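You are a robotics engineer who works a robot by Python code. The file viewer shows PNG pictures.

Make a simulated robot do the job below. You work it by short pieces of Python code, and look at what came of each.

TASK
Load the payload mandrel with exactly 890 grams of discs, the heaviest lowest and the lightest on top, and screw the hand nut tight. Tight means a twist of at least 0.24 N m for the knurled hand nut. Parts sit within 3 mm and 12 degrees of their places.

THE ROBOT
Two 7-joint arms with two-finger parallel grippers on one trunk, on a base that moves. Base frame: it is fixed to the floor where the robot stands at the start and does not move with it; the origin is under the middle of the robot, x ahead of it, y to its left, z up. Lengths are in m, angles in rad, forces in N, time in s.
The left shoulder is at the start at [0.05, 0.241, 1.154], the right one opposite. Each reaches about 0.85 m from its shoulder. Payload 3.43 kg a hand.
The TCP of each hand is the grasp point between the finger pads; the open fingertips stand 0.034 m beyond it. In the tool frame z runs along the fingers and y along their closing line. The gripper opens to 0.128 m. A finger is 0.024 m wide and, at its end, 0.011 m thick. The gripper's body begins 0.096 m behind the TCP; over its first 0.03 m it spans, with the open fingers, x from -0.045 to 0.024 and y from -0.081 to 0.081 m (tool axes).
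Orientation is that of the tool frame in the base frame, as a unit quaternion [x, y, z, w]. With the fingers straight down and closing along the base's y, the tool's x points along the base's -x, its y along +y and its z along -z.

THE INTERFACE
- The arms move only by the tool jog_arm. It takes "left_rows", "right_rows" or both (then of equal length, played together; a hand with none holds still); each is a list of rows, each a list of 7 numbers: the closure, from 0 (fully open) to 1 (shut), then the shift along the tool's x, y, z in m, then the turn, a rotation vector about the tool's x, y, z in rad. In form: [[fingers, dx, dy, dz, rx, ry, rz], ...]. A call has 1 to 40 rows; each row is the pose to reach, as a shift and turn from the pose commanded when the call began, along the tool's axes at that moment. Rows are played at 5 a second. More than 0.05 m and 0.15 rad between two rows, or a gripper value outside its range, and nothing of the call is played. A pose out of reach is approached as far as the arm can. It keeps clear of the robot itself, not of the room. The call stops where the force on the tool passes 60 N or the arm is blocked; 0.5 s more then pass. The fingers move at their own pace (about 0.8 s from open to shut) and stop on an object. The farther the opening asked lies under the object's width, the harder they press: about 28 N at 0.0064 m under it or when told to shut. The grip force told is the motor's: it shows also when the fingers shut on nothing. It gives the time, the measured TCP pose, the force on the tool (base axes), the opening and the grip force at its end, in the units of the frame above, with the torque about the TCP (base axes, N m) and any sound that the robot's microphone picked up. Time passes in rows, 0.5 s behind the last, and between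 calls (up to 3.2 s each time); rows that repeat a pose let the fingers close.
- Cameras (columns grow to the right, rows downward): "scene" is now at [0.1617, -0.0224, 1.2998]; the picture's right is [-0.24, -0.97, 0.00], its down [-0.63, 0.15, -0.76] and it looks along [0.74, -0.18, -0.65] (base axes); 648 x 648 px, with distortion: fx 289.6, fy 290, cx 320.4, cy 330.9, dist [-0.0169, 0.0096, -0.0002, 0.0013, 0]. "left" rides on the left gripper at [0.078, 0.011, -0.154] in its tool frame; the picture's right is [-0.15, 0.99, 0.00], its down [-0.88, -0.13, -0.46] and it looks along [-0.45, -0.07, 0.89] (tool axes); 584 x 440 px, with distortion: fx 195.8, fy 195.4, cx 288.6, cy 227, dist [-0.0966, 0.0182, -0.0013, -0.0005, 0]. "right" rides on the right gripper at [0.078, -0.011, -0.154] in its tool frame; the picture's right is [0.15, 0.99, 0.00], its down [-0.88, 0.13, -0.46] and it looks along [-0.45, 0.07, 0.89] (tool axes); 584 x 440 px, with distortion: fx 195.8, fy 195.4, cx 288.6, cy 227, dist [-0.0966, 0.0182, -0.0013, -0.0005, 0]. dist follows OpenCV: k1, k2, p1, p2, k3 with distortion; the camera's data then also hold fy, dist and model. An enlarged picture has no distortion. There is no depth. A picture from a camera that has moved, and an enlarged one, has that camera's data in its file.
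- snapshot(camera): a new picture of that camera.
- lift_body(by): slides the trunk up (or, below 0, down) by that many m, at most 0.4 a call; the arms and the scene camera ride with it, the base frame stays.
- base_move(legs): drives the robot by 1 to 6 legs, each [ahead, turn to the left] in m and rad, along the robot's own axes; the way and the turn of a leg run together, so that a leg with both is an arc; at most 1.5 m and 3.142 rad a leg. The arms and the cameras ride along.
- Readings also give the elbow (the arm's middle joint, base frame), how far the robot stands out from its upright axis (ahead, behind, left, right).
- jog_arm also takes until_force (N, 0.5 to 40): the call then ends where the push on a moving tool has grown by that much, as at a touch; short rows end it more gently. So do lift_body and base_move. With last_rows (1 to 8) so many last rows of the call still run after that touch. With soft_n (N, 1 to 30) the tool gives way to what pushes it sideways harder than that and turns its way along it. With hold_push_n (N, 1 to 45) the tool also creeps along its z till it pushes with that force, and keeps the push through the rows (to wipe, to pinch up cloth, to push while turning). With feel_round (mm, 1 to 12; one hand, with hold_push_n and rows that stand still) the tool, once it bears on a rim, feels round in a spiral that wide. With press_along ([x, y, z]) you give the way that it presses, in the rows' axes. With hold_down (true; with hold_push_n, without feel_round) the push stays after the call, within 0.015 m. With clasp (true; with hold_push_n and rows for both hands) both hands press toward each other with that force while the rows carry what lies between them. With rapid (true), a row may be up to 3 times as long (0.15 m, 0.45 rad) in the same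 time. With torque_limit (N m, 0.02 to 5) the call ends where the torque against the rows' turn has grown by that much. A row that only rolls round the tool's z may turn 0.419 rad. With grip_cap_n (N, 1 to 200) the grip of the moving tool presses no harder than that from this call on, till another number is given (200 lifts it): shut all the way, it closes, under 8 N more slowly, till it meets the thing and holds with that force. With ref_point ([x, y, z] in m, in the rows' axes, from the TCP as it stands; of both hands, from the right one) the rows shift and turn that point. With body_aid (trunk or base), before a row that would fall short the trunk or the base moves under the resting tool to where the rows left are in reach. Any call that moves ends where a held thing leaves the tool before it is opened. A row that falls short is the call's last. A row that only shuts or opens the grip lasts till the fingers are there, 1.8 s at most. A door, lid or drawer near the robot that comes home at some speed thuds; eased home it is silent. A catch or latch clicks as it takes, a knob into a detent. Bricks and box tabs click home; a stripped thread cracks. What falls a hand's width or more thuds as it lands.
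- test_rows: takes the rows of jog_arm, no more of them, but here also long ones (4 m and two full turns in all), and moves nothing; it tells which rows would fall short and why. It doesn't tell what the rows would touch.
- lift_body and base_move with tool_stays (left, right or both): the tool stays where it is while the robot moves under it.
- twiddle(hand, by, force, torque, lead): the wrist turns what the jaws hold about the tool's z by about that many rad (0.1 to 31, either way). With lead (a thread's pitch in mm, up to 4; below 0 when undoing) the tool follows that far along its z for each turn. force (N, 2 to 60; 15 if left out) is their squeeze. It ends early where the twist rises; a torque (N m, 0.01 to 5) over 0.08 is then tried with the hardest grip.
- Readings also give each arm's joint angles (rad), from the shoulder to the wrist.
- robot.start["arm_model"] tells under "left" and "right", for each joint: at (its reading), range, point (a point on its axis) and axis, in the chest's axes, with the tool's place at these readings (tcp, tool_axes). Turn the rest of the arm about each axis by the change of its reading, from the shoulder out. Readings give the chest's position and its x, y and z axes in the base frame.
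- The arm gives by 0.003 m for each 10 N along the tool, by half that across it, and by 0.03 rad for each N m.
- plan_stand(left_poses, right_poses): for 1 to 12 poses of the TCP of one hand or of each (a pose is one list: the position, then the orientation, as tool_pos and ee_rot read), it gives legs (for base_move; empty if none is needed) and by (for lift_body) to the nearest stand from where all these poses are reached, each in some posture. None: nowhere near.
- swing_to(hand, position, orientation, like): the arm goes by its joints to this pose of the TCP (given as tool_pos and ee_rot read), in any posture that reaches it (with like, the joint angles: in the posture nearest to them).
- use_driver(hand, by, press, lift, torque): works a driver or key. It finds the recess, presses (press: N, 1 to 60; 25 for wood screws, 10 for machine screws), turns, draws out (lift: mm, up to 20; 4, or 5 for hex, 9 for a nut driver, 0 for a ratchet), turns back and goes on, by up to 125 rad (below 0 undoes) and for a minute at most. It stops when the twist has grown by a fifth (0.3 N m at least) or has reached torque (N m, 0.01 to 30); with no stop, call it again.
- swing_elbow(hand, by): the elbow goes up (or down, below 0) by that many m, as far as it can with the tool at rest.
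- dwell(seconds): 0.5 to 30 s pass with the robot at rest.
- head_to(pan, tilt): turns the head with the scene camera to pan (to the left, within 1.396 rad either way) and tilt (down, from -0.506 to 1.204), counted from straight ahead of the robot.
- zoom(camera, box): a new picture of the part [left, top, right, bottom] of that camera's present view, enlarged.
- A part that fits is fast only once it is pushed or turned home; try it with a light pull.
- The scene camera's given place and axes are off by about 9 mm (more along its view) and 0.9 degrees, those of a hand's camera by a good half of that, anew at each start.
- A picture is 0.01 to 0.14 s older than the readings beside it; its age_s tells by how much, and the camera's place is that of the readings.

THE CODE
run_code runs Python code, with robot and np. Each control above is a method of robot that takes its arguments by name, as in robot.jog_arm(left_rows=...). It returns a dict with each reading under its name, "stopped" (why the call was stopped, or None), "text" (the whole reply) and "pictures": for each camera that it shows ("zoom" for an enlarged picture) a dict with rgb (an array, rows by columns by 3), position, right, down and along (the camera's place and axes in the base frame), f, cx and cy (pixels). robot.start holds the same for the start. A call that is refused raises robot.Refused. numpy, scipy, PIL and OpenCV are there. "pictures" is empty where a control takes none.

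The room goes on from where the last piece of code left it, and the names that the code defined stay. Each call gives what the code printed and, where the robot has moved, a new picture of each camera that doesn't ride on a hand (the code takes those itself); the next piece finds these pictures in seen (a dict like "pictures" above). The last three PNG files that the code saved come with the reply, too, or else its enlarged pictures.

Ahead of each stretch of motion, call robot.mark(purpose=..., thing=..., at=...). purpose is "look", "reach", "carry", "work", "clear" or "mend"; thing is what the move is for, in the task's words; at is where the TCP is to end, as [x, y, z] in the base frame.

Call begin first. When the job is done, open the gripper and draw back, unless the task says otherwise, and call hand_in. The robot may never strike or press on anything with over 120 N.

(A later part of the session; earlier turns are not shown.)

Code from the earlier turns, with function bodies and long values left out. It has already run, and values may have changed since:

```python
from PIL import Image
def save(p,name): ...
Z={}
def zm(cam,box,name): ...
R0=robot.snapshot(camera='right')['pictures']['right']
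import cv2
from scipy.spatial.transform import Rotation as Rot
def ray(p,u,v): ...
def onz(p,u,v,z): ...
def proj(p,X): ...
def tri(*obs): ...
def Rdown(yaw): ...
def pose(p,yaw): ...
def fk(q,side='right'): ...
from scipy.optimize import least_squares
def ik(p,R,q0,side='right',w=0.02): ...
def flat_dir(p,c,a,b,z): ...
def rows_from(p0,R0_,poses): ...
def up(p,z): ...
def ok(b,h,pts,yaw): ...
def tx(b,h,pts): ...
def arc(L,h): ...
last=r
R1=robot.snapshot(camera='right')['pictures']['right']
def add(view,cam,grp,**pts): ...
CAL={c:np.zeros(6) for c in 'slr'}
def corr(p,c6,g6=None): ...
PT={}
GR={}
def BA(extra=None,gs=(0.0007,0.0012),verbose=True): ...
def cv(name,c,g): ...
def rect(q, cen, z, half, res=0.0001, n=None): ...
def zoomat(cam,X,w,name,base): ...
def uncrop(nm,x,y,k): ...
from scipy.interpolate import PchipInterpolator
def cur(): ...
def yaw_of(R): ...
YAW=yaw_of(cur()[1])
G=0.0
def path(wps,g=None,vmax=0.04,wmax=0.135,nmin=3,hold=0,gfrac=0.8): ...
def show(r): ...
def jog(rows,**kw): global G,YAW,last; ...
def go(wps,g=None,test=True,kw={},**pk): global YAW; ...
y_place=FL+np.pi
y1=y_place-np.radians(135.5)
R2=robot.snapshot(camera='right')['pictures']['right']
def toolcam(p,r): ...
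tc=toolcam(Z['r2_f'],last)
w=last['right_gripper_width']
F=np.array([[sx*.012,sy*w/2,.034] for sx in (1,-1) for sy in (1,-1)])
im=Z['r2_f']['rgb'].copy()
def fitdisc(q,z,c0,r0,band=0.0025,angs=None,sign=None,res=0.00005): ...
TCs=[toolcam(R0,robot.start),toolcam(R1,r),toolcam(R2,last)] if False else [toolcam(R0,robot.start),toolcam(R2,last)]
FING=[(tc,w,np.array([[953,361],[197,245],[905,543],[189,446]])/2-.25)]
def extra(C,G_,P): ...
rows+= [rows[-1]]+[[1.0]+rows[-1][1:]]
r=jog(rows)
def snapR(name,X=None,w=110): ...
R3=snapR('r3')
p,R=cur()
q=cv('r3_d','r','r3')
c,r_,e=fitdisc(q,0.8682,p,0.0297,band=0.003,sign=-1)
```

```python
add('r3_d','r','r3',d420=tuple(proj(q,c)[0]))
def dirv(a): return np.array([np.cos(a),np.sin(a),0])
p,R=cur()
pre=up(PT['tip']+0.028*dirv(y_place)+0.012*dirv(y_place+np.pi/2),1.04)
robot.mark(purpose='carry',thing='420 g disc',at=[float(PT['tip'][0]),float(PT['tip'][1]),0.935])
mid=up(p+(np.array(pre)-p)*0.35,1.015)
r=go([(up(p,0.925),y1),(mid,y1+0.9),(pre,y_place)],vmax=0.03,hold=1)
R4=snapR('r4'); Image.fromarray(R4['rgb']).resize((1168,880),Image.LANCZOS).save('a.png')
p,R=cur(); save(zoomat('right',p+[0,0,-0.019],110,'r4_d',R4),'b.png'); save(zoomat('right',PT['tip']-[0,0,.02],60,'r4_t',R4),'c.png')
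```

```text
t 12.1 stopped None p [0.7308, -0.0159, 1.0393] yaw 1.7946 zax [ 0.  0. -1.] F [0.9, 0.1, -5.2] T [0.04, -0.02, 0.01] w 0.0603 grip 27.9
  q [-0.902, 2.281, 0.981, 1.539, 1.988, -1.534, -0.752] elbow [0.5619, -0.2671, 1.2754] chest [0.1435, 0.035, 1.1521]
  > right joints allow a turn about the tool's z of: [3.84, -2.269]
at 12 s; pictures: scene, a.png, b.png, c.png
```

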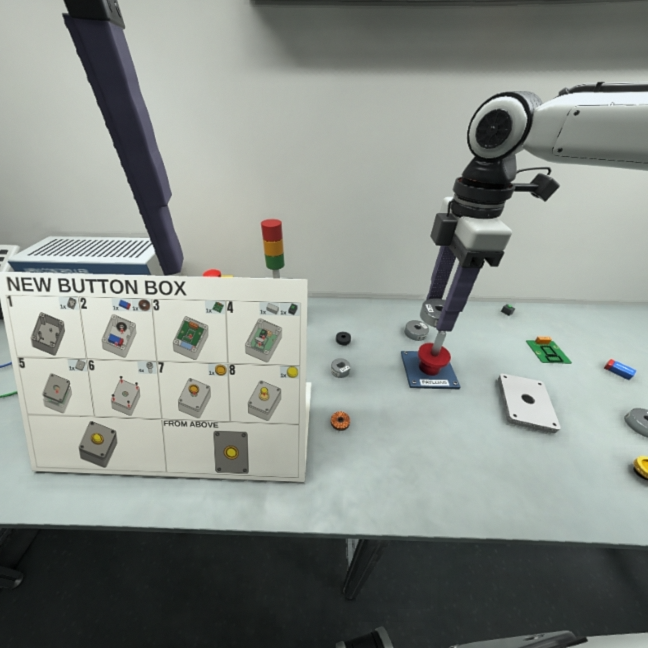

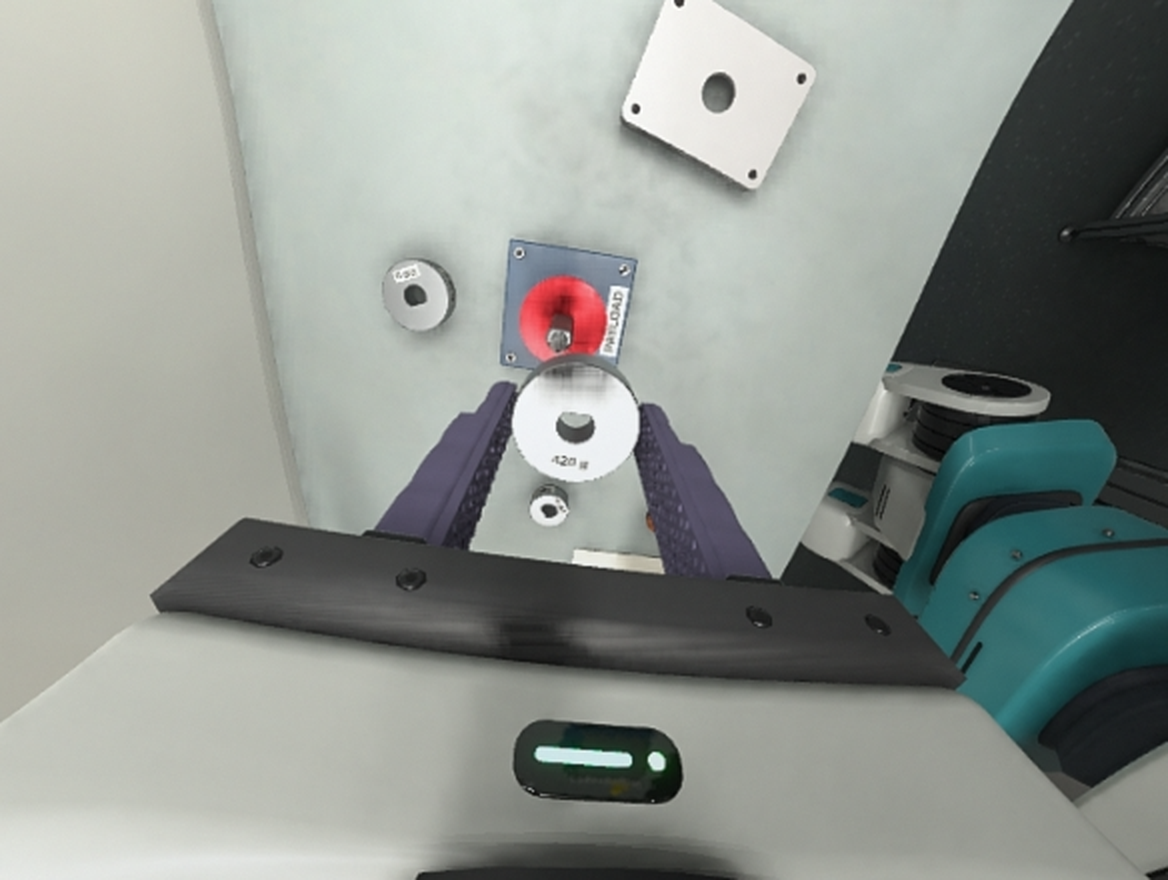

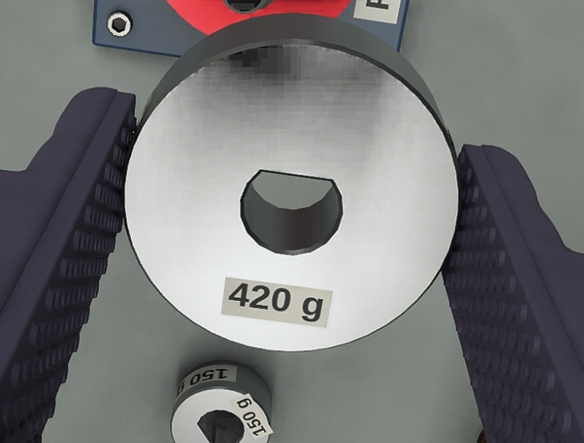

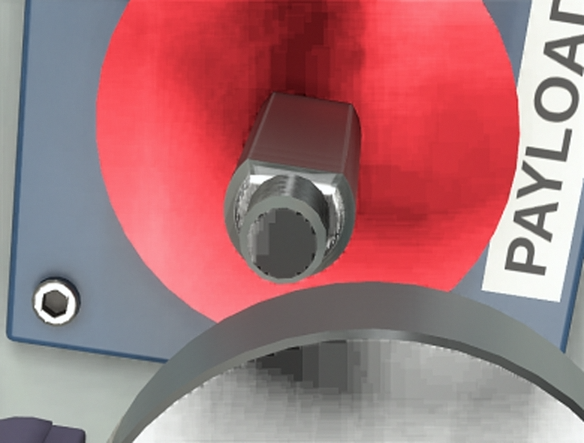

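```python
Z['r4_p']=zm('right',[185,105,325,205],'a.png')
Z['r4_lid']=zm('right',[300,0,420,100],'b.png')
S4=robot.snapshot(camera='scene')['pictures']['scene']
Z['s4_m']=zm('scene',[395,290,485,380],'c.png')
q=cv('r4_t','r','r4')
print(proj(q,[PT['tip'],PT['cor'],PT['sBL']]))
for k in ('sBL','sFR','d330'): print(k,proj(cv('r4_p','r','r4'),PT[k]))
```

```text
[[291.1037 264.1108]
 [351.251  194.8948]
 [ 60.8973 315.8594]]
sBL [[304.3319 334.2484]]
sFR [[532.4327 155.1982]]
d330 [[107.2291 205.1938]]
at 12 s; pictures: a.png, b.png, c.png
```

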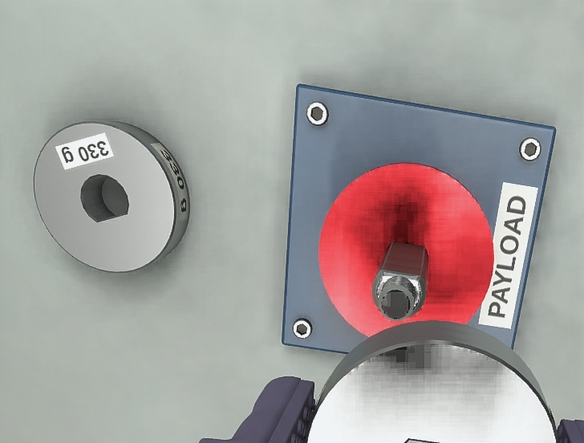

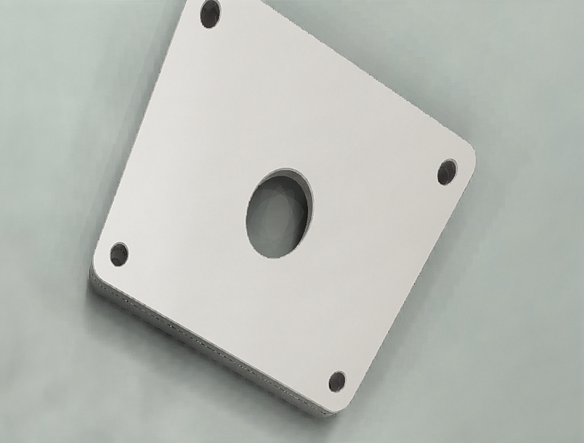

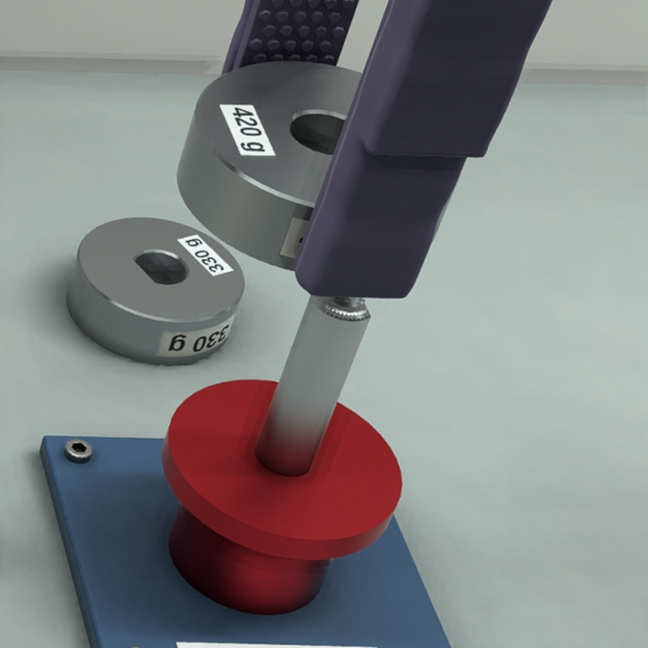

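```python
add('r4_t','r','r4',tip=(284,241),sBL=(56,300))
add('r4_p','r','r4',sFR=(530,149),d330=(105,199))
add('r4_lid','r','r4',lFR=(210,14),lNR=(447,172),lNL=(337,381),lFL=(119,254),lid=(280,213))
BA(extra); print(GR['r3'],GR['r4'],TCs[-1]['position'])
# disc top depth below the camera at grasp
q3=cv('r3_d','r','r3'); dz=q3['position'][2]-PT['d420'][2]
q=cv('r4_d','r','r4'); zt=q['position'][2]-dz; p,R=cur()
c,r_,e=fitdisc(q,zt,p,0.0295,band=0.003,angs=np.arange(0,360,3)[np.abs((np.arange(0,360,3)-283+180)%360-180)>60],sign=-1); print('disc',c,r_,e,'tool',R.inv().apply(c-p))
c3,r3_,e=fitdisc(q3,PT['d420'][2],PT['d420'],0.0295,band=0.003,sign=-1); print(c3,r3_)
cb,rb,e=fitdisc(q,zt,c,0.009,band=0.002,angs=np.arange(-20,230,3),sign=1); print('bore',cb,rb,e)
qt=cv('r4_t','r','r4')
a=rect(q,c,zt,0.0125,0.00005).copy(); b=rect(qt,PT['tip'],PT['cor'][2],0.0125,0.00005).copy()
zf=0.894
cf,rf,e=fitdisc(cv('r4_p','r','r4'),zf,PT['tip'],0.033,band=0.004,angs=np.r_[0:40:3,170:360:3]); print('flange',cf,rf,e)
d=rect(qt,PT['tip'],zf,0.0125,0.00005).copy()
for im in (a,b,d): cv2.circle(im,(250,250),160,(0,255,0),1)
Image.fromarray(np.hstack([a,b,d])).save('a.png')
```

```text
cost 32.05197109356307 267 outl []
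s [ 0.0074 -0.0038 -0.0077 -0.0037  0.0135 -0.0062] [0.0014 0.0018 0.0017 0.0025 0.0025 0.0022]
l [-0.     -0.0011  0.002   0.0007  0.0041  0.0146] [0.0014 0.0015 0.0021 0.0022 0.0022 0.0026]
r [ 0.0014  0.0009  0.0084 -0.0069 -0.0021 -0.0071] [0.0006 0.0008 0.0017 0.0018 0.0018 0.0024]
coil [0.5823 0.1163 0.8546] [0.0007 0.0006 0.002 ]
cor [ 0.7468 -0.0463  0.9541] [0.0008 0.0007 0.0018]
d150 [0.7007 0.1399 0.8659] [0.0009 0.0007 0.002 ]
d200 [ 0.6241 -0.451   0.8668] [0.0015 0.0016 0.002 ]
d270 [ 0.7133 -0.4085  0.8672] [0.0015 0.0015 0.0021]
d330 [ 0.8667 -0.0131  0.8667] [0.0011 0.0009 0.0019]
d420 [0.5523 0.0028 0.8661] [0.0006 0.0005 0.0018]
lFL [ 0.7564 -0.1856  0.864 ] [0.0009 0.0009 0.0018]
lFR [ 0.7546 -0.2478  0.864 ] [0.001  0.001  0.0018]
lNL [ 0.6637 -0.1829  0.864 ] [0.0008 0.0008 0.0018]
lNR [ 0.6617 -0.2452  0.864 ] [0.0009 0.0009 0.0018]
lid [ 0.709  -0.2156  0.864 ] [0.0009 0.0009 0.0019]
nut [0.7922 0.1516 0.8625] [0.0013 0.0008 0.0021]
sBL [0.7823 0.0092 0.857 ] [0.0008 0.0007 0.0018]
sFL [ 0.7023 -0.0092  0.8571] [0.0007 0.0006 0.0018]
sFR [ 0.721  -0.0891  0.8571] [0.0008 0.0007 0.0018]
tip [ 0.7512 -0.0398  0.9714] [0.0007 0.0007 0.0017]
yel [ 0.6148 -0.3602  0.8691] [0.0012 0.0012 0.0019]
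[ 0.0002  0.0004 -0.      0.0002 -0.0001  0.0001] [-0.0003  0.0004  0.0005  0.0001  0.0004 -0.0004] [ 0.0788 -0.0118 -0.1539]
disc [ 0.7316 -0.0172  1.0189] 0.029615121665272987 3.211316515809928e-05 tool [ 0.0015 -0.0005  0.0204]
[0.5523 0.0028 0.8661] 0.029609802740128824
bore [ 0.7315 -0.0172  1.0189] 0.009136762252257152 4.796809003832121e-05
flange [ 0.7516 -0.0391  0.894 ] 0.031779928738475044 0.0001076973316327598
at 12 s; pictures: a.png
```

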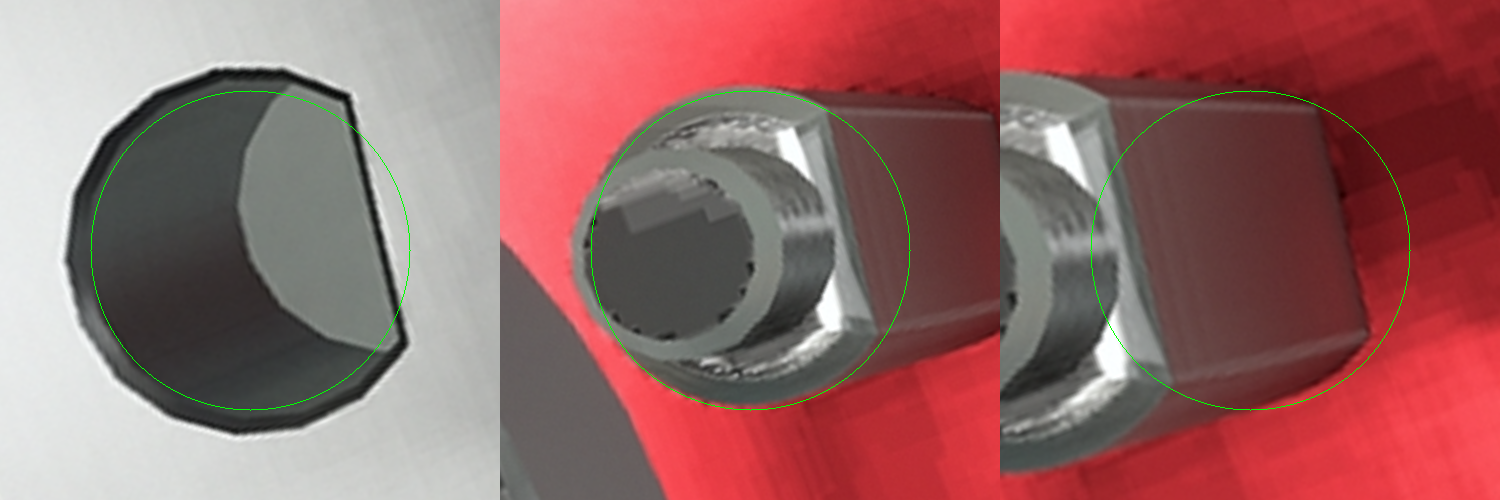

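```python
DZ=dz
def rel(d,dyaw=0):
    p,R=cur(); return (p+np.array(d), YAW+((yaw_of(R)-YAW+np.pi)%(2*np.pi)-np.pi)+dyaw)
for zf in (0.891,0.894,0.897):
    cf,rf,e=fitdisc(cv('s1_m','s','s1'),zf,PT['tip'],0.032,band=0.003,angs=np.r_[20:100:3,-120:-40:3]); print(zf,cf,rf,e)
sh=PT['tip']-c; sh[2]=0
r=go([rel(sh*0.75+[0,0,-0.011]),rel(sh+[0,0,-0.022])],vmax=0.012,hold=1)
R5=snapR('r5'); p,R=cur(); save(zoomat('right',p+[0,0,-0.02],90,'r5_d',R5),'b.png')
q=cv('r5_d','r','r4'); zt=q['position'][2]-DZ
c,r_,e=fitdisc(q,zt,p,0.0296,band=0.003,angs=np.arange(-10,220,3),sign=-1); print('disc',c,r_,e,'to tip',PT['tip']-c,TCs[-1]['position'])
zoomat('right',c,40,'r5_b',R5); qb=cv('r5_b','r','r4')
b=rect(qb,c,PT['tip'][2],0.0125,0.00005).copy(); cv2.circle(b,(250,250),100,(0,255,0),1); cv2.circle(b,(250,250),76,(0,255,0),1)
Image.fromarray(b).save('a.png')
Z['s5_m']=zm('scene',[395,290,485,380],'c.png')
```

```text
0.891 [ 0.7578 -0.0415  0.891 ] 0.03188281344876503 6.980567713815028e-05
0.894 [ 0.7545 -0.0406  0.894 ] 0.03162148685844678 6.090047132004811e-05
0.897 [ 0.7511 -0.0397  0.897 ] 0.031414604654769 6.315883100572323e-05
t 14.0 stopped None p [0.7506, -0.0385, 1.0173] yaw 1.7934 zax [ 0.  0. -1.] F [-0.4, 0.0, -4.2] T [-0.03, 0.01, -0.03] w 0.0603 grip 27.7
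  q [-0.918, 2.246, 0.918, 1.51, 1.969, -1.485, -0.829] elbow [0.5634, -0.2741, 1.2693] chest [0.1432, 0.037, 1.1552]
  > right joints allow a turn about the tool's z of: [4.014, -2.094]
disc [ 0.7489 -0.0398  0.9973] 0.029640037224098692 2.7193584550808808e-05 to tip [ 0.0024  0.     -0.0259] [ 0.0788 -0.0097 -0.1543]
at 14 s; pictures: scene, b.png, a.png, c.png
```

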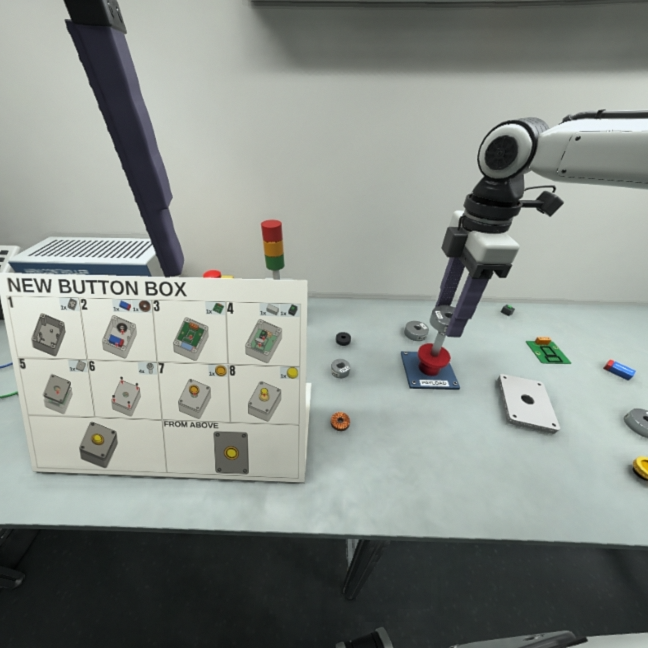

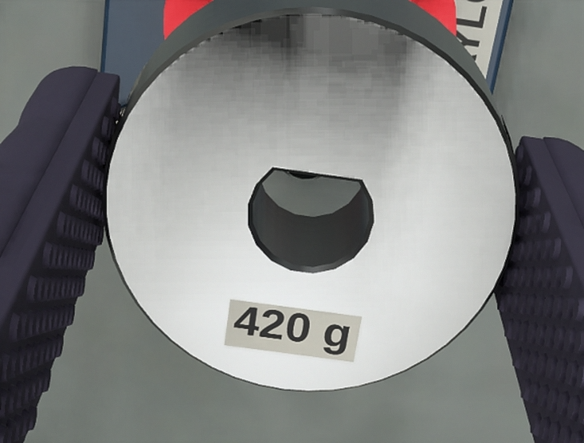

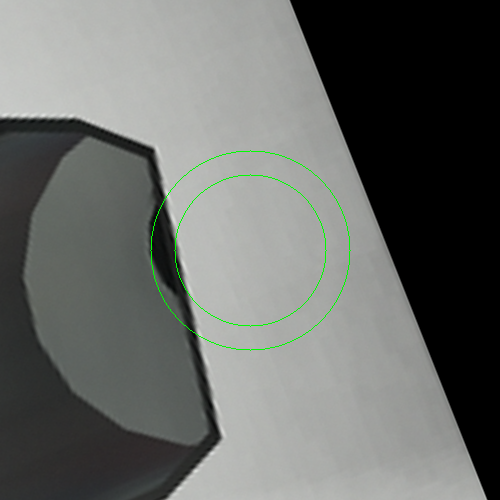

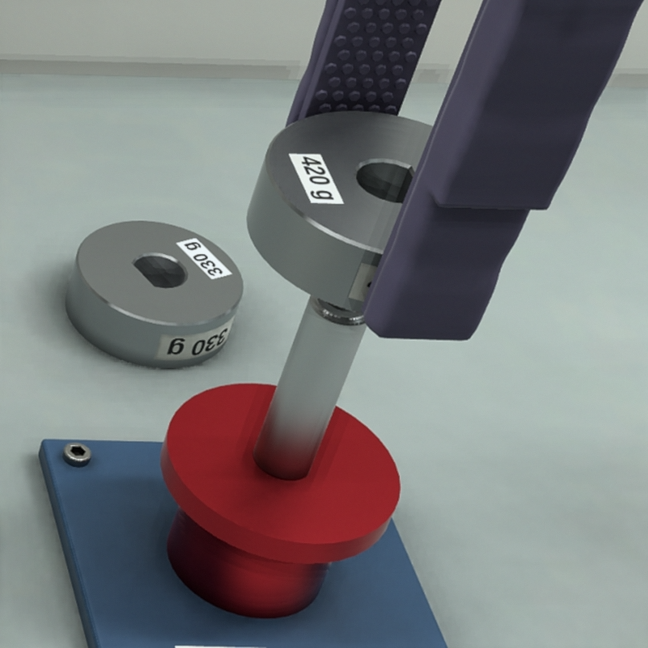

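```python
Z['r5_p']=zm('right',[190,100,350,220],'a.png')
Z['r5_lid']=zm('right',[310,0,430,100],'b.png')
add('r4_p','r','r4',sBR=(317,113)); PT['sBR']=PT['sFR']+PT['sBL']-PT['sFL']
for k in ('sBR','sFR','d330'): print(k,proj(cv('r5_p','r','r4'),PT[k]))
for k in ('lid','lFL','lNL','lNR'): print(k,proj(cv('r5_lid','r','r4'),PT[k]))
```

```text
sBR [[273.524  181.8607]]
sFR [[463.8837 212.4589]]
d330 [[ 84.1609 258.0837]]
lid [[270.4681 294.5984]]
lFL [[104.3754 334.9165]]
lNL [[326.5884 459.8969]]
lNR [[443.1541 253.8843]]
at 14 s; pictures: a.png, b.png
```

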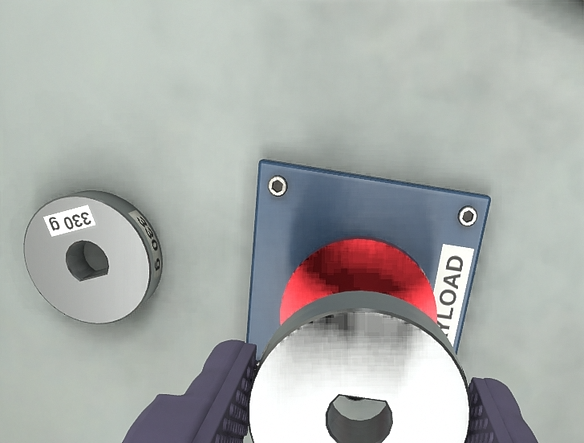

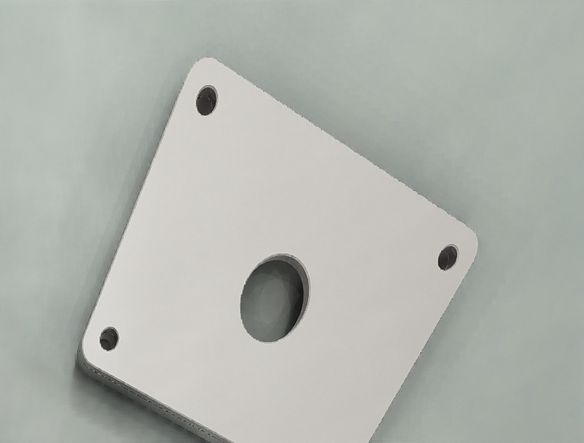

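```python
add('r5_p','r','r5',sBR=(277.5,186),sFR=(467.5,216.5),d330=(87.5,261.5))
add('r5_lid','r','r5',lFR=(206,100),lNR=(448,257),lFL=(109,339),lid=(275,298))
GS=(0.001,0.002)
BA(extra,gs=GS); print({k:GR[k] for k in ('r2','r3','r4','r5')})
DZ=cv('r3_d','r','r3')['position'][2]-PT['d420'][2]
q=cv('r5_d','r','r5'); zt=q['position'][2]-DZ
c,r_,e=fitdisc(q,zt,p,0.0296,band=0.003,angs=np.arange(-10,220,3),sign=-1); print('disc',c,r_,e,'to tip',PT['tip']-c,'tool',R.inv().apply(c-p))
```

```text
cost 31.16680154896636 289 outl []
s [ 0.0069 -0.0038 -0.0077 -0.0035  0.0139 -0.0059] [0.0016 0.0019 0.002  0.0029 0.0031 0.0028]
l [-0.     -0.0009  0.002   0.0008  0.0034  0.0146] [0.0015 0.0016 0.0023 0.0025 0.0026 0.0032]
r [ 0.0014  0.0008  0.0081 -0.0069 -0.0019 -0.0063] [0.0007 0.0008 0.0018 0.0022 0.0021 0.0028]
coil [0.582  0.1162 0.8555] [0.0008 0.0007 0.002 ]
cor [ 0.7463 -0.0463  0.9547] [0.0009 0.0007 0.0018]
d150 [0.7002 0.1398 0.8667] [0.001  0.0008 0.002 ]
d200 [ 0.6235 -0.4504  0.8675] [0.0016 0.0018 0.0021]
d270 [ 0.7125 -0.4079  0.8679] [0.0017 0.0017 0.0022]
d330 [ 0.8658 -0.0132  0.8676] [0.0012 0.001  0.002 ]
d420 [0.552  0.0029 0.8669] [0.0007 0.0006 0.0019]
lFL [ 0.7556 -0.1853  0.8649] [0.001  0.001  0.0019]
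lFR [ 0.7538 -0.2475  0.8648] [0.0011 0.0011 0.0019]
lNL [ 0.663  -0.1826  0.8648] [0.0009 0.0009 0.0019]
lNR [ 0.6611 -0.2449  0.8648] [0.001  0.0011 0.0019]
lid [ 0.7083 -0.2153  0.8648] [0.001  0.001  0.0019]
nut [0.7916 0.1514 0.8634] [0.0014 0.001  0.0022]
sBL [0.7816 0.0091 0.8579] [0.0009 0.0008 0.0019]
sBR [ 0.7999 -0.0705  0.8589] [0.0011 0.001  0.0054]
sFL [ 0.7017 -0.0091  0.858 ] [0.0008 0.0007 0.0019]
sFR [ 0.7203 -0.0889  0.858 ] [0.0008 0.0008 0.0019]
tip [ 0.7507 -0.0398  0.9721] [0.0008 0.0007 0.0018]
yel [ 0.6142 -0.3597  0.8699] [0.0014 0.0014 0.002 ]
{'r2': array([-0.0003, -0.    , -0.0008, -0.0006,  0.0005,  0.0003]), 'r3': array([ 0.0002,  0.0003,  0.    ,  0.0002, -0.0001,  0.0001]), 'r4': array([-0.0008,  0.0005,  0.0007,  0.0004,  0.0009, -0.0002]), 'r5': array([ 0.0005,  0.    , -0.0003,  0.0003, -0.0006, -0.0007])}
disc [ 0.75   -0.0405  0.9973] 0.029543139354322713 2.8903335835162025e-05 to tip [ 0.0007  0.0007 -0.0252] tool [0.0018 0.001  0.02  ]
at 14 s; pictures: none, as the robot has not moved
```

```python
def descend(dxy,depth,force=8,step=0.005,g=None,dyaw=0,**kw):
    p,R=cur(); n=int(np.ceil(depth/step)); y=yaw_of(R); g=G if g is None else g
    poses=[(g,p+np.r_[np.array(dxy)*min(1,(i+1)/1.),-depth*(i+1)/n],Rot.from_euler('z',dyaw*min(1,(i+1)/2))*R) for i in range(n)]
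    r=jog(rows_from(p,R,poses),until_force=force,**kw); print('went',cur()[0]-p); return r
r=descend([0.0008,0.0003],0.085)
R6=snapR('r6'); p,R=cur(); save(zoomat('right',p+[0,0,-0.02],110,'r6_d',R6),'b.png')
Z['s6_m']=zm('scene',[395,310,485,400],'c.png')
```

```text
t 18.2 stopped stopped in row 17 (right hand): the force on the tool changed by as much as was asked; the commanded pose now lies on the row's line, as far along as the tool got p [0.7501, -0.0374, 0.9376] yaw 1.7934 zax [ 0.0028  0.0003 -1.    ] F [0.2, 0.5, -2.4] T [0.05, 0.06, -0.02] w 0.0603 grip 28.5
  q [-0.976, 2.279, 0.742, 1.557, 1.97, -1.244, -0.826] elbow [0.5722, -0.2636, 1.2593] chest [0.1431, 0.037, 1.1549]
  > right joints allow a turn about the tool's z of: [4.014, -2.094]
  > stopped in row 17 (right hand): the force on the tool changed by as much as was asked; the commanded pose now lies on the row's line, as far along as the tool got
went [-0.0005  0.0011 -0.0797]
at 18 s; pictures: scene, b.png, c.png
```

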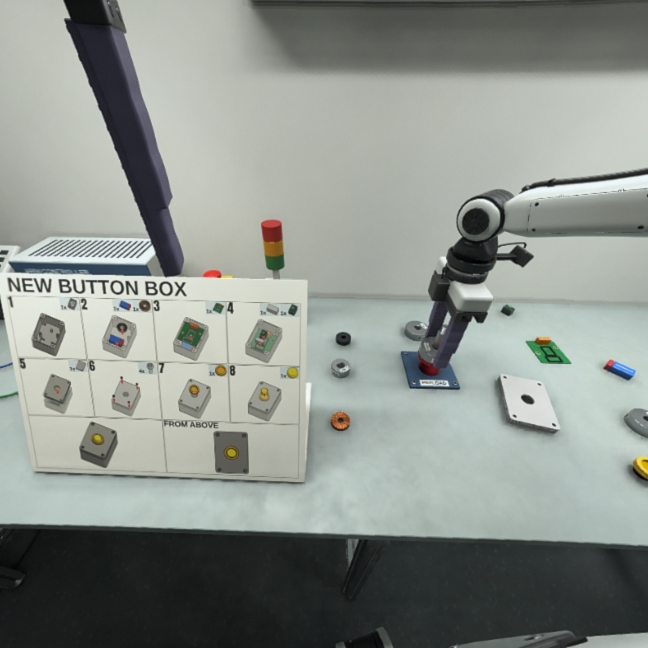

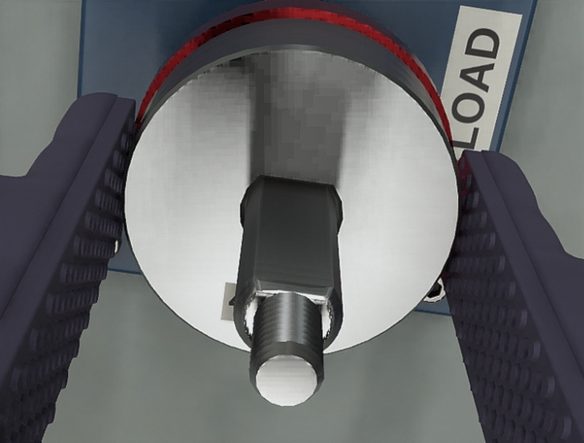

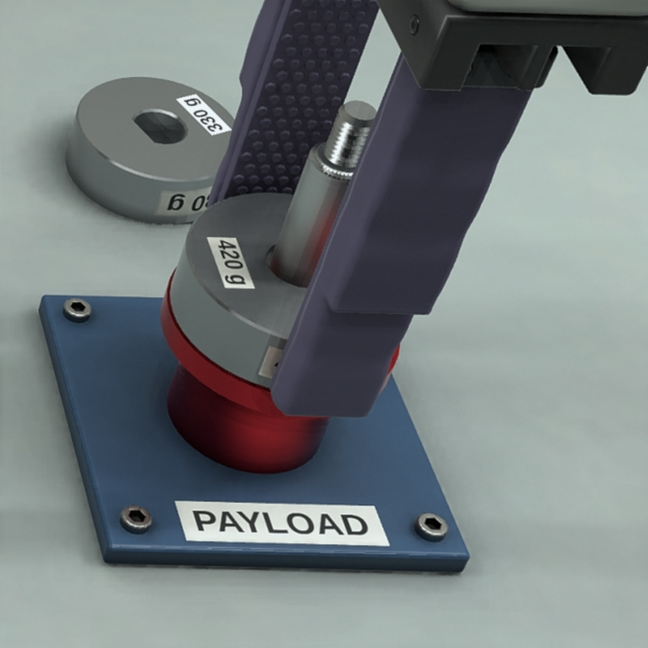

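```python
SEAT=cur()[0].copy(); YS=yaw_of(cur()[1])
q=cv('r6_d','r','x'); zt=q['position'][2]-DZ
c6,r_,e=fitdisc(q,zt,SEAT,0.0296,band=0.003,angs=np.r_[-30:60:3,150:240:3],sign=-1)
def incam(q,X): return np.array([(X-q['position'])@q[k] for k in ('right','down','along')])
C420=incam(q,c6); print(c6,r_,C420, incam(cv('r5_d','r','r5'),c))
y3=YS-np.radians(150)
p,R=cur()
robot.mark(purpose='clear',thing='420 g disc',at=up(p,1.02))
G0=G; G=0.42
rows,y,g1=path([(up(p,0.985),YS),(up(p+[-0.003,-0.03,0],1.025),YS-0.1),(up(p+(PT['d270']-p)*0.6,1.01),YS-1.6),(up(PT['d270'],0.95),y3)],g=0.46,vmax=0.035)
G=G0
rows=[[0.42,0,0,0,0,0,0]]+rows; print(len(rows))
print(robot.test_rows(right_rows=rows)['text'])
extra_rows=rows_from(p,R,[(0,up(PT['d270'],.886),Rdown(y3)),(0,up(PT['d270'],.94),Rdown(y3)),(0,up((PT['d270']+p)/2,1.02),Rdown(y3+1.3)),(0,up(p,1.04),Rdown(YS)),(0,up(p,.957),Rdown(YS))])
print(robot.test_rows(right_rows=rows+extra_rows)['text'])
```

```text
[ 0.7515 -0.0392  0.9175] 0.029531487606935643 [-0.0007 -0.0126  0.182 ] [-0.0007 -0.0126  0.1821]
25
every row is in reach
every row is in reach
at 18 s; pictures: scene
```

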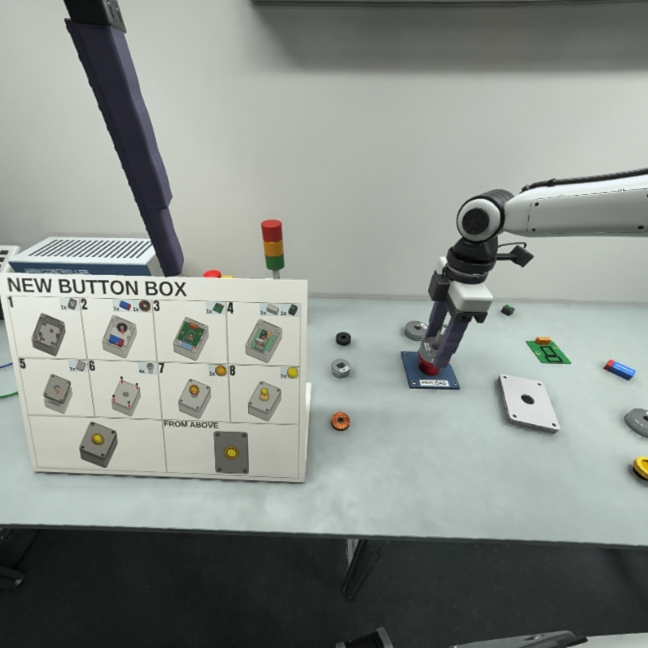

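```python
def release(gopen,ztop,lat=(0,0)):
    global G,YAW
    p,R=cur(); G0=G; G=gopen
    y0=YAW+((yaw_of(R)-YAW+np.pi)%(2*np.pi)-np.pi)
    rows,y,_=path([(up(p,(p[2]+ztop)/2),y0),(up(p+np.r_[lat,0],ztop),y0)],vmax=0.035)
    G=G0; r=jog([[gopen,0,0,0,0,0,0]]+rows); YAW=y; return r
robot.mark(purpose='clear',thing='420 g disc',at=[float(p[0]),float(p[1]-.012),1.018])
release(0.42,1.018,(0.0,-0.012))
p,R=cur()
robot.mark(purpose='reach',thing='270 g disc',at=[float(PT['d270'][0]),float(PT['d270'][1]),0.887])
r=go([(up(p+(PT['d270']-p)*0.55,1.01),YS-1.5),(up(PT['d270'],0.945),y3)],g=0.46,vmax=0.035,hold=1)
R7=snapR('r7'); Image.fromarray(R7['rgb']).resize((1168,880),Image.LANCZOS).save('a.png')
save(zoomat('right',PT['d270'],110,'r7_d',R7),'b.png')
Z['s7_m']=zm('scene',[395,310,485,400],'c.png')
```

```text
t 20.6 stopped None p [0.7519, -0.0507, 1.017] yaw 1.7946 zax [-0.0072  0.0006 -1.    ] F [-0.8, -0.6, -0.5] T [0.0, 0.01, 0.03] w 0.0743 grip 0.1
  q [-0.827, 2.265, 0.771, 1.51, 2.04, -1.433, -0.883] elbow [0.5563, -0.2747, 1.2854] chest [0.1429, 0.037, 1.155]
  > right joints allow a turn about the tool's z of: [4.014, -2.094]
t 25.4 stopped None p [0.7118, -0.4068, 0.9428] yaw -0.8208 zax [ 0.0069  0.0057 -1.    ] F [0.4, -0.3, -0.6] T [-0.01, -0.01, 0.01] w 0.0701 grip 0.0
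  q [-0.433, 1.272, 0.864, 1.454, 1.237, -1.925, 0.956] elbow [0.4269, -0.4246, 1.0797] chest [0.1433, 0.0356, 1.1544]
  > right joints allow a turn about the tool's z of: [2.094, -3.84]
at 25 s; pictures: scene, a.png, b.png, c.png
```

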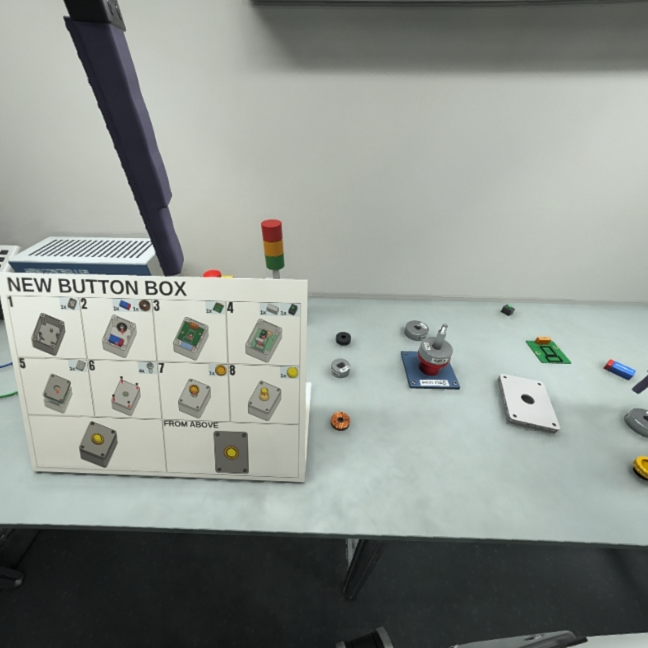

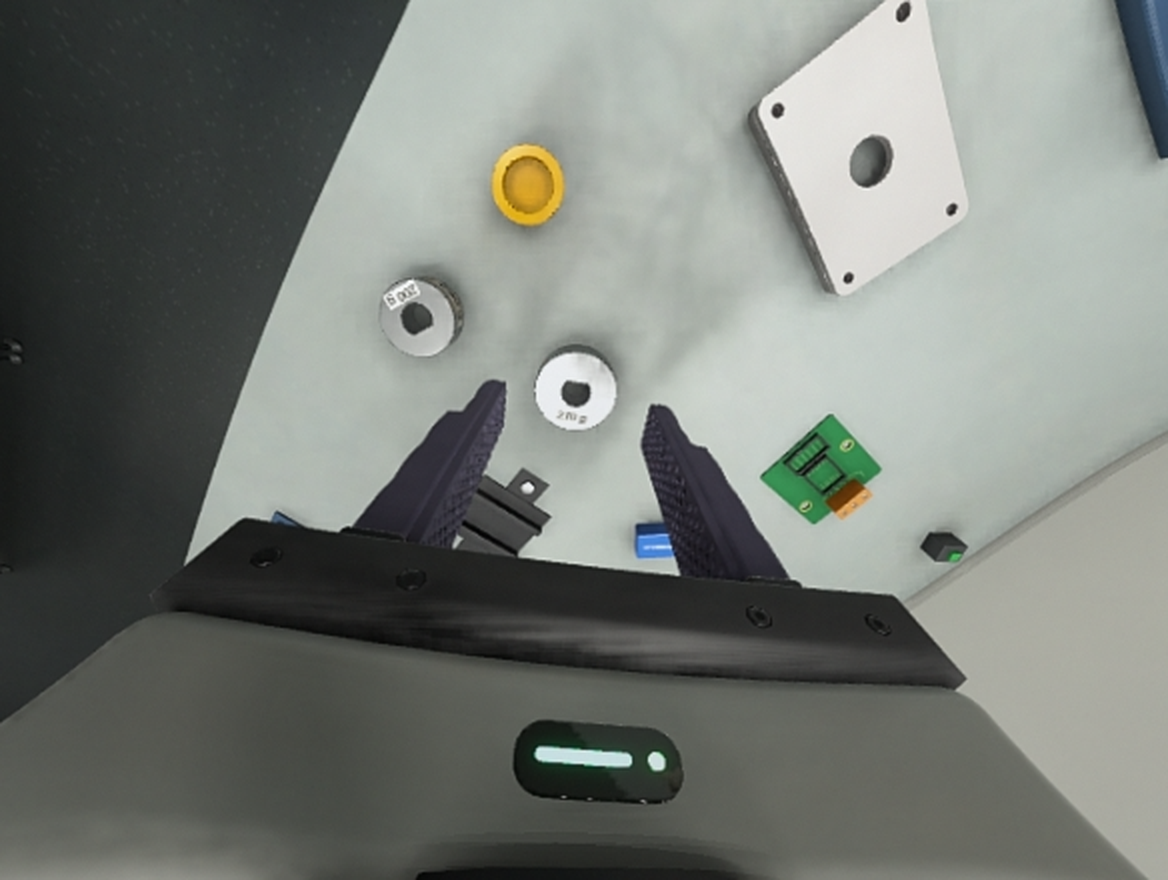

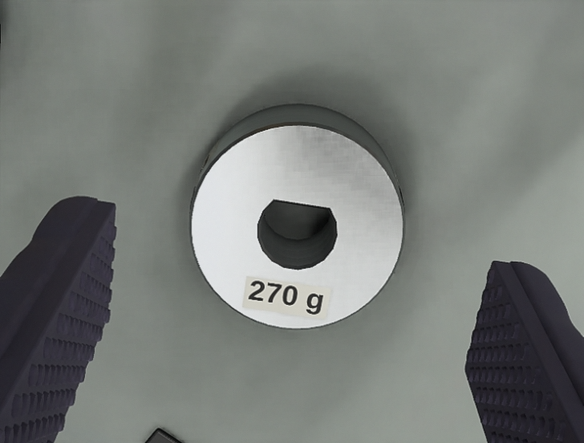

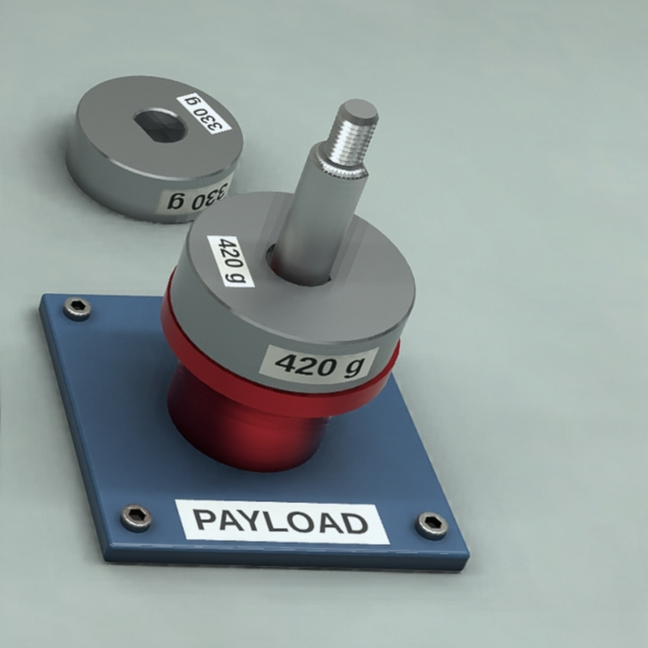

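```python
zoomat('right',PT['d200'],70,'r7_200',R7)
Z['r7_lid']=zm('right',[365,0,495,155],'b.png')
for nm,k,r0_ in (('r7_d','d270',0.0235),('r7_200','d200',0.0205)):
    q=cv(nm,'r','r7'); c,r_,e=fitdisc(q,PT[k][2],PT[k],r0_,band=0.003,sign=-1 if k=='d270' else None)
    cb,rb,eb=fitdisc(q,PT[k][2],c,0.0091,band=0.0012,angs=np.arange(190,435,3) if k=='d270' else np.arange(45,290,3),sign=1)
    print(k,c,r_,e,'bore',cb,rb,eb,PT[k]); add(nm,'r','r7',**{k:tuple(proj(q,cb)[0])})
    Z[k+'_im']=rect(q,c,PT[k][2],0.025,0.00008)
Image.fromarray(np.hstack([Z['d270_im'],Z['d200_im']])).save('a.png')
for k in ('lid','lFL','lNL','lNR','lFR'): print(k,proj(cv('r7_lid','r','r7'),PT[k]))
```

```text
d270 [ 0.7139 -0.4078  0.8679] 0.023931304896448263 3.764692432979902e-05 bore [ 0.714  -0.4079  0.8679] 0.00908482138859375 4.995190702323984e-05 [ 0.7125 -0.4079  0.8679]
d200 [ 0.6254 -0.4501  0.8675] 0.02094256010465903 3.004758833947789e-05 bore [ 0.6254 -0.4501  0.8675] 0.00914194977244152 4.855838294796043e-05 [ 0.6235 -0.4504  0.8675]
lid [[303.5293 228.093 ]]
lFL [[418.872  287.1854]]
lNL [[361.9526   7.8482]]
lNR [[177.6316 161.8564]]
lFR [[261.2163 391.8593]]
at 25 s; pictures: b.png, a.png
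```

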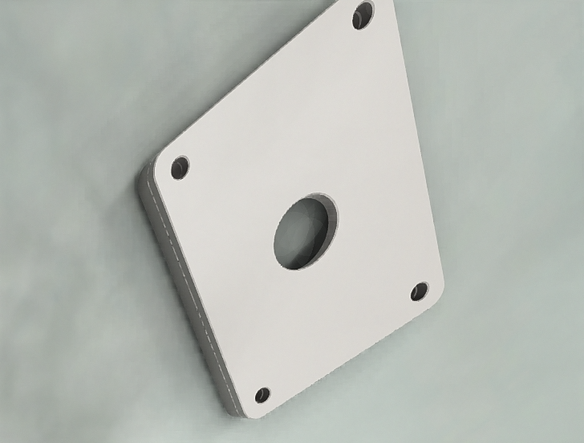

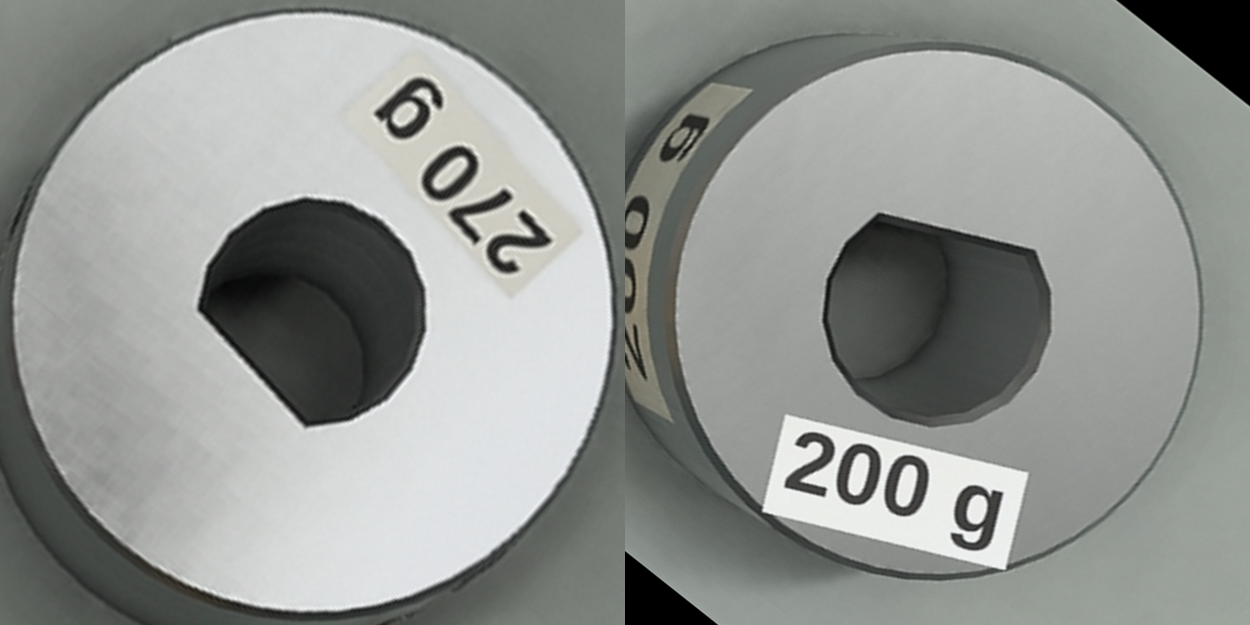

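```python
add('r7_lid','r','r7',lid=(306,231),lFL=(420,291),lNL=(363,14),lNR=(180,167),lFR=(262,395))
BA(extra,gs=GS,verbose=False); print(PT['d270'],PT['d200'],PT['tip'],GR['r7'],CAL['r'])
TG=0.6
def path(wps,g=None,vmax=0.04,wmax=0.135,nmin=3,hold=0,gfrac=0.8):
    p,R=cur(); y0=YAW+((yaw_of(R)-YAW+np.pi)%(2*np.pi)-np.pi)
    P=np.array([np.r_[p,y0]]+[np.r_[np.array(a,float),b] for a,b in wps])
    seg=np.maximum(np.linalg.norm(np.diff(P[:,:3],axis=0),axis=1)/vmax,np.abs(np.diff(P[:,3]))/wmax)+1e-6
    s=np.r_[0,np.cumsum(seg)]; ss=np.linspace(0,s[-1],600)
    D=PchipInterpolator(s,P)(ss) if len(P)>2 else np.array([np.interp(ss,s,P[:,k]) for k in range(4)]).T
    c=np.r_[0,np.cumsum(np.maximum(np.linalg.norm(np.diff(D[:,:3],axis=0),axis=1)/vmax,np.abs(np.diff(D[:,3]))/wmax)+1e-9)]
    n=max(nmin,int(np.ceil(c[-1]+2)))
    v=np.minimum(1,np.minimum(np.arange(1,n+1),np.arange(n,0,-1))/3.); tt=np.cumsum(v)/v.sum()
    Q=np.array([np.interp(tt*c[-1],c,D[:,k]) for k in range(4)]).T
    tilt=(R*Rdown(y0).inv()).as_rotvec(); g1=G if g is None else g
    poses=[(G+(g1-G)*min(1,(i+1)/(n*gfrac)),q[:3],Rot.from_rotvec(tilt*(1-TG*t))*Rdown(q[3])) for i,(q,t) in enumerate(zip(Q,tt))]
    poses+=[poses[-1]]*hold
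    return rows_from(p,R,poses),Q[-1,3],g1
y3=YS-np.radians(283-132)
rows,y,g1=path([(up(PT['d270'],0.8875),y3)],g=0.48,vmax=0.02)
rows+= [rows[-1]]+[[1.0]+rows[-1][1:]]
r=jog(rows); YAW=y
R8=snapR('r8'); p,R=cur(); save(zoomat('right',p+[0,0,-0.02],90,'r8_d',R8),'a.png')
q=cv('r8_d','r','x'); c,r_,e=fitdisc(q,PT['d270'][2],p,0.0239,band=0.003,sign=-1); print(c,r_,e,R.inv().apply(c-p),incam(q,c),C420)
```

```text
[ 0.7135 -0.4083  0.8675] [ 0.6247 -0.451   0.8669] [ 0.751  -0.0396  0.972 ] [-0.0004 -0.0001  0.0002 -0.0004  0.0005  0.0003] [ 0.0012  0.0008  0.008  -0.0071 -0.0016 -0.008 ]
t 27.8 stopped None p [0.7129, -0.4069, 0.8877] yaw -0.8468 zax [ 0.0018 -0.0008 -1.    ] F [-0.3, -0.2, 0.3] T [0.0, -0.01, -0.03] w 0.0 grip 22.0
  q [-0.435, 1.218, 0.752, 1.442, 1.204, -1.801, 0.967] elbow [0.4205, -0.4241, 1.064] chest [0.1433, 0.0356, 1.1544]
  > right joints allow a turn about the tool's z of: [2.094, -4.014]
[ 0.7126 -0.4085  0.8675] 0.023776420675936674 0.0004368515234576785 [-0.0009 -0.0013  0.0202] [-0.0025 -0.0136  0.1837] [-0.0007 -0.0126  0.182 ]
at 28 s; pictures: scene, a.png
```

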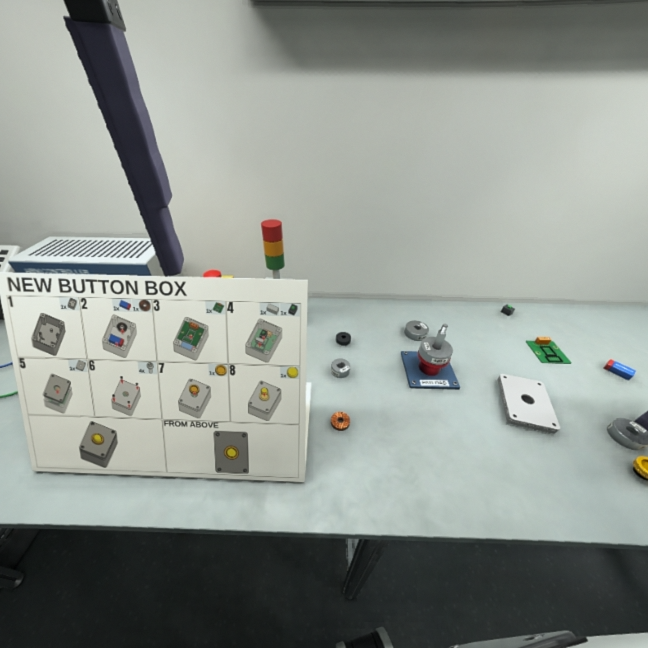

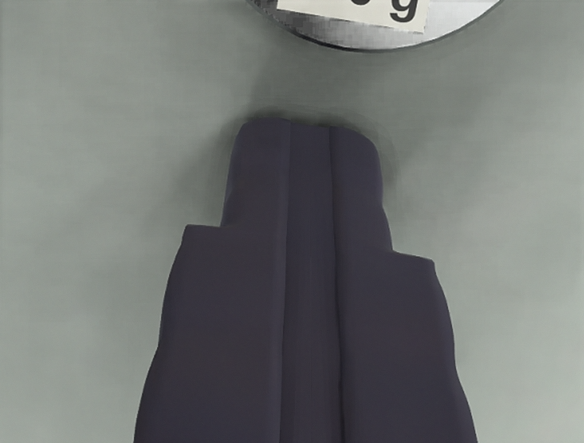

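```python
print(r['text'])
Image.fromarray(R8['rgb']).resize((1168,880),Image.LANCZOS).save('a.png')
Z['r8_w']=zm('right',[225,105,365,225],'b.png')
Z['s8']=zm('scene',[578,400,648,470],'c.png')
```

```text
clock: 27.8
left_tool_pos: [0.4156, 0.2927, 1.2441]
left_ee_rot: [-0.246, 0.969, 0.0, 0.001]
left_contact_force: [-0.5, 0.4, 0.2]
left_mean force: [-0.09, 0.01, -0.04]
left_ft_torque: [-0.02, -0.04, 0.0]
left_gripper_width: 0.128
left_grip_force: 0.1
left_joint angles: [2.258, 0.415, -1.396, 1.499, -0.915, 2.011, -1.845]
left_elbow: [0.2163, 0.4718, 1.344]
right_tool_pos: [0.7129, -0.4069, 0.8877]
right_ee_rot: [0.411, 0.912, 0.0, 0.001]
right_contact_force: [-0.3, -0.2, 0.3]
right_mean force: [0.08, -0.34, 0.02]
right_ft_torque: [0.0, -0.01, -0.03]
right_gripper_width: 0.0
right_grip_force: 22.0
right_joint angles: [-0.435, 1.218, 0.752, 1.442, 1.204, -1.801, 0.967]
right_elbow: [0.4205, -0.4241, 1.064]
right joints allow a turn about the tool's z of: [2.094, -4.014]
trunk travel left (down, up): [-0.326, 0.075]
robot x, y, heading: [0.1449, 0.0373, 0.499]
stands out: [0.406, 0.28, 0.414, 0.709]
chest position: [0.1433, 0.0356, 1.1544]
chest axes: [[0.8791, 0.4766, 0.0], [-0.4766, 0.8791, 0.0], [0.0, 0.0, 1.0]]
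head pan, tilt: [-0.239, 0.707]
at 28 s; pictures: a.png, b.png, c.png
```

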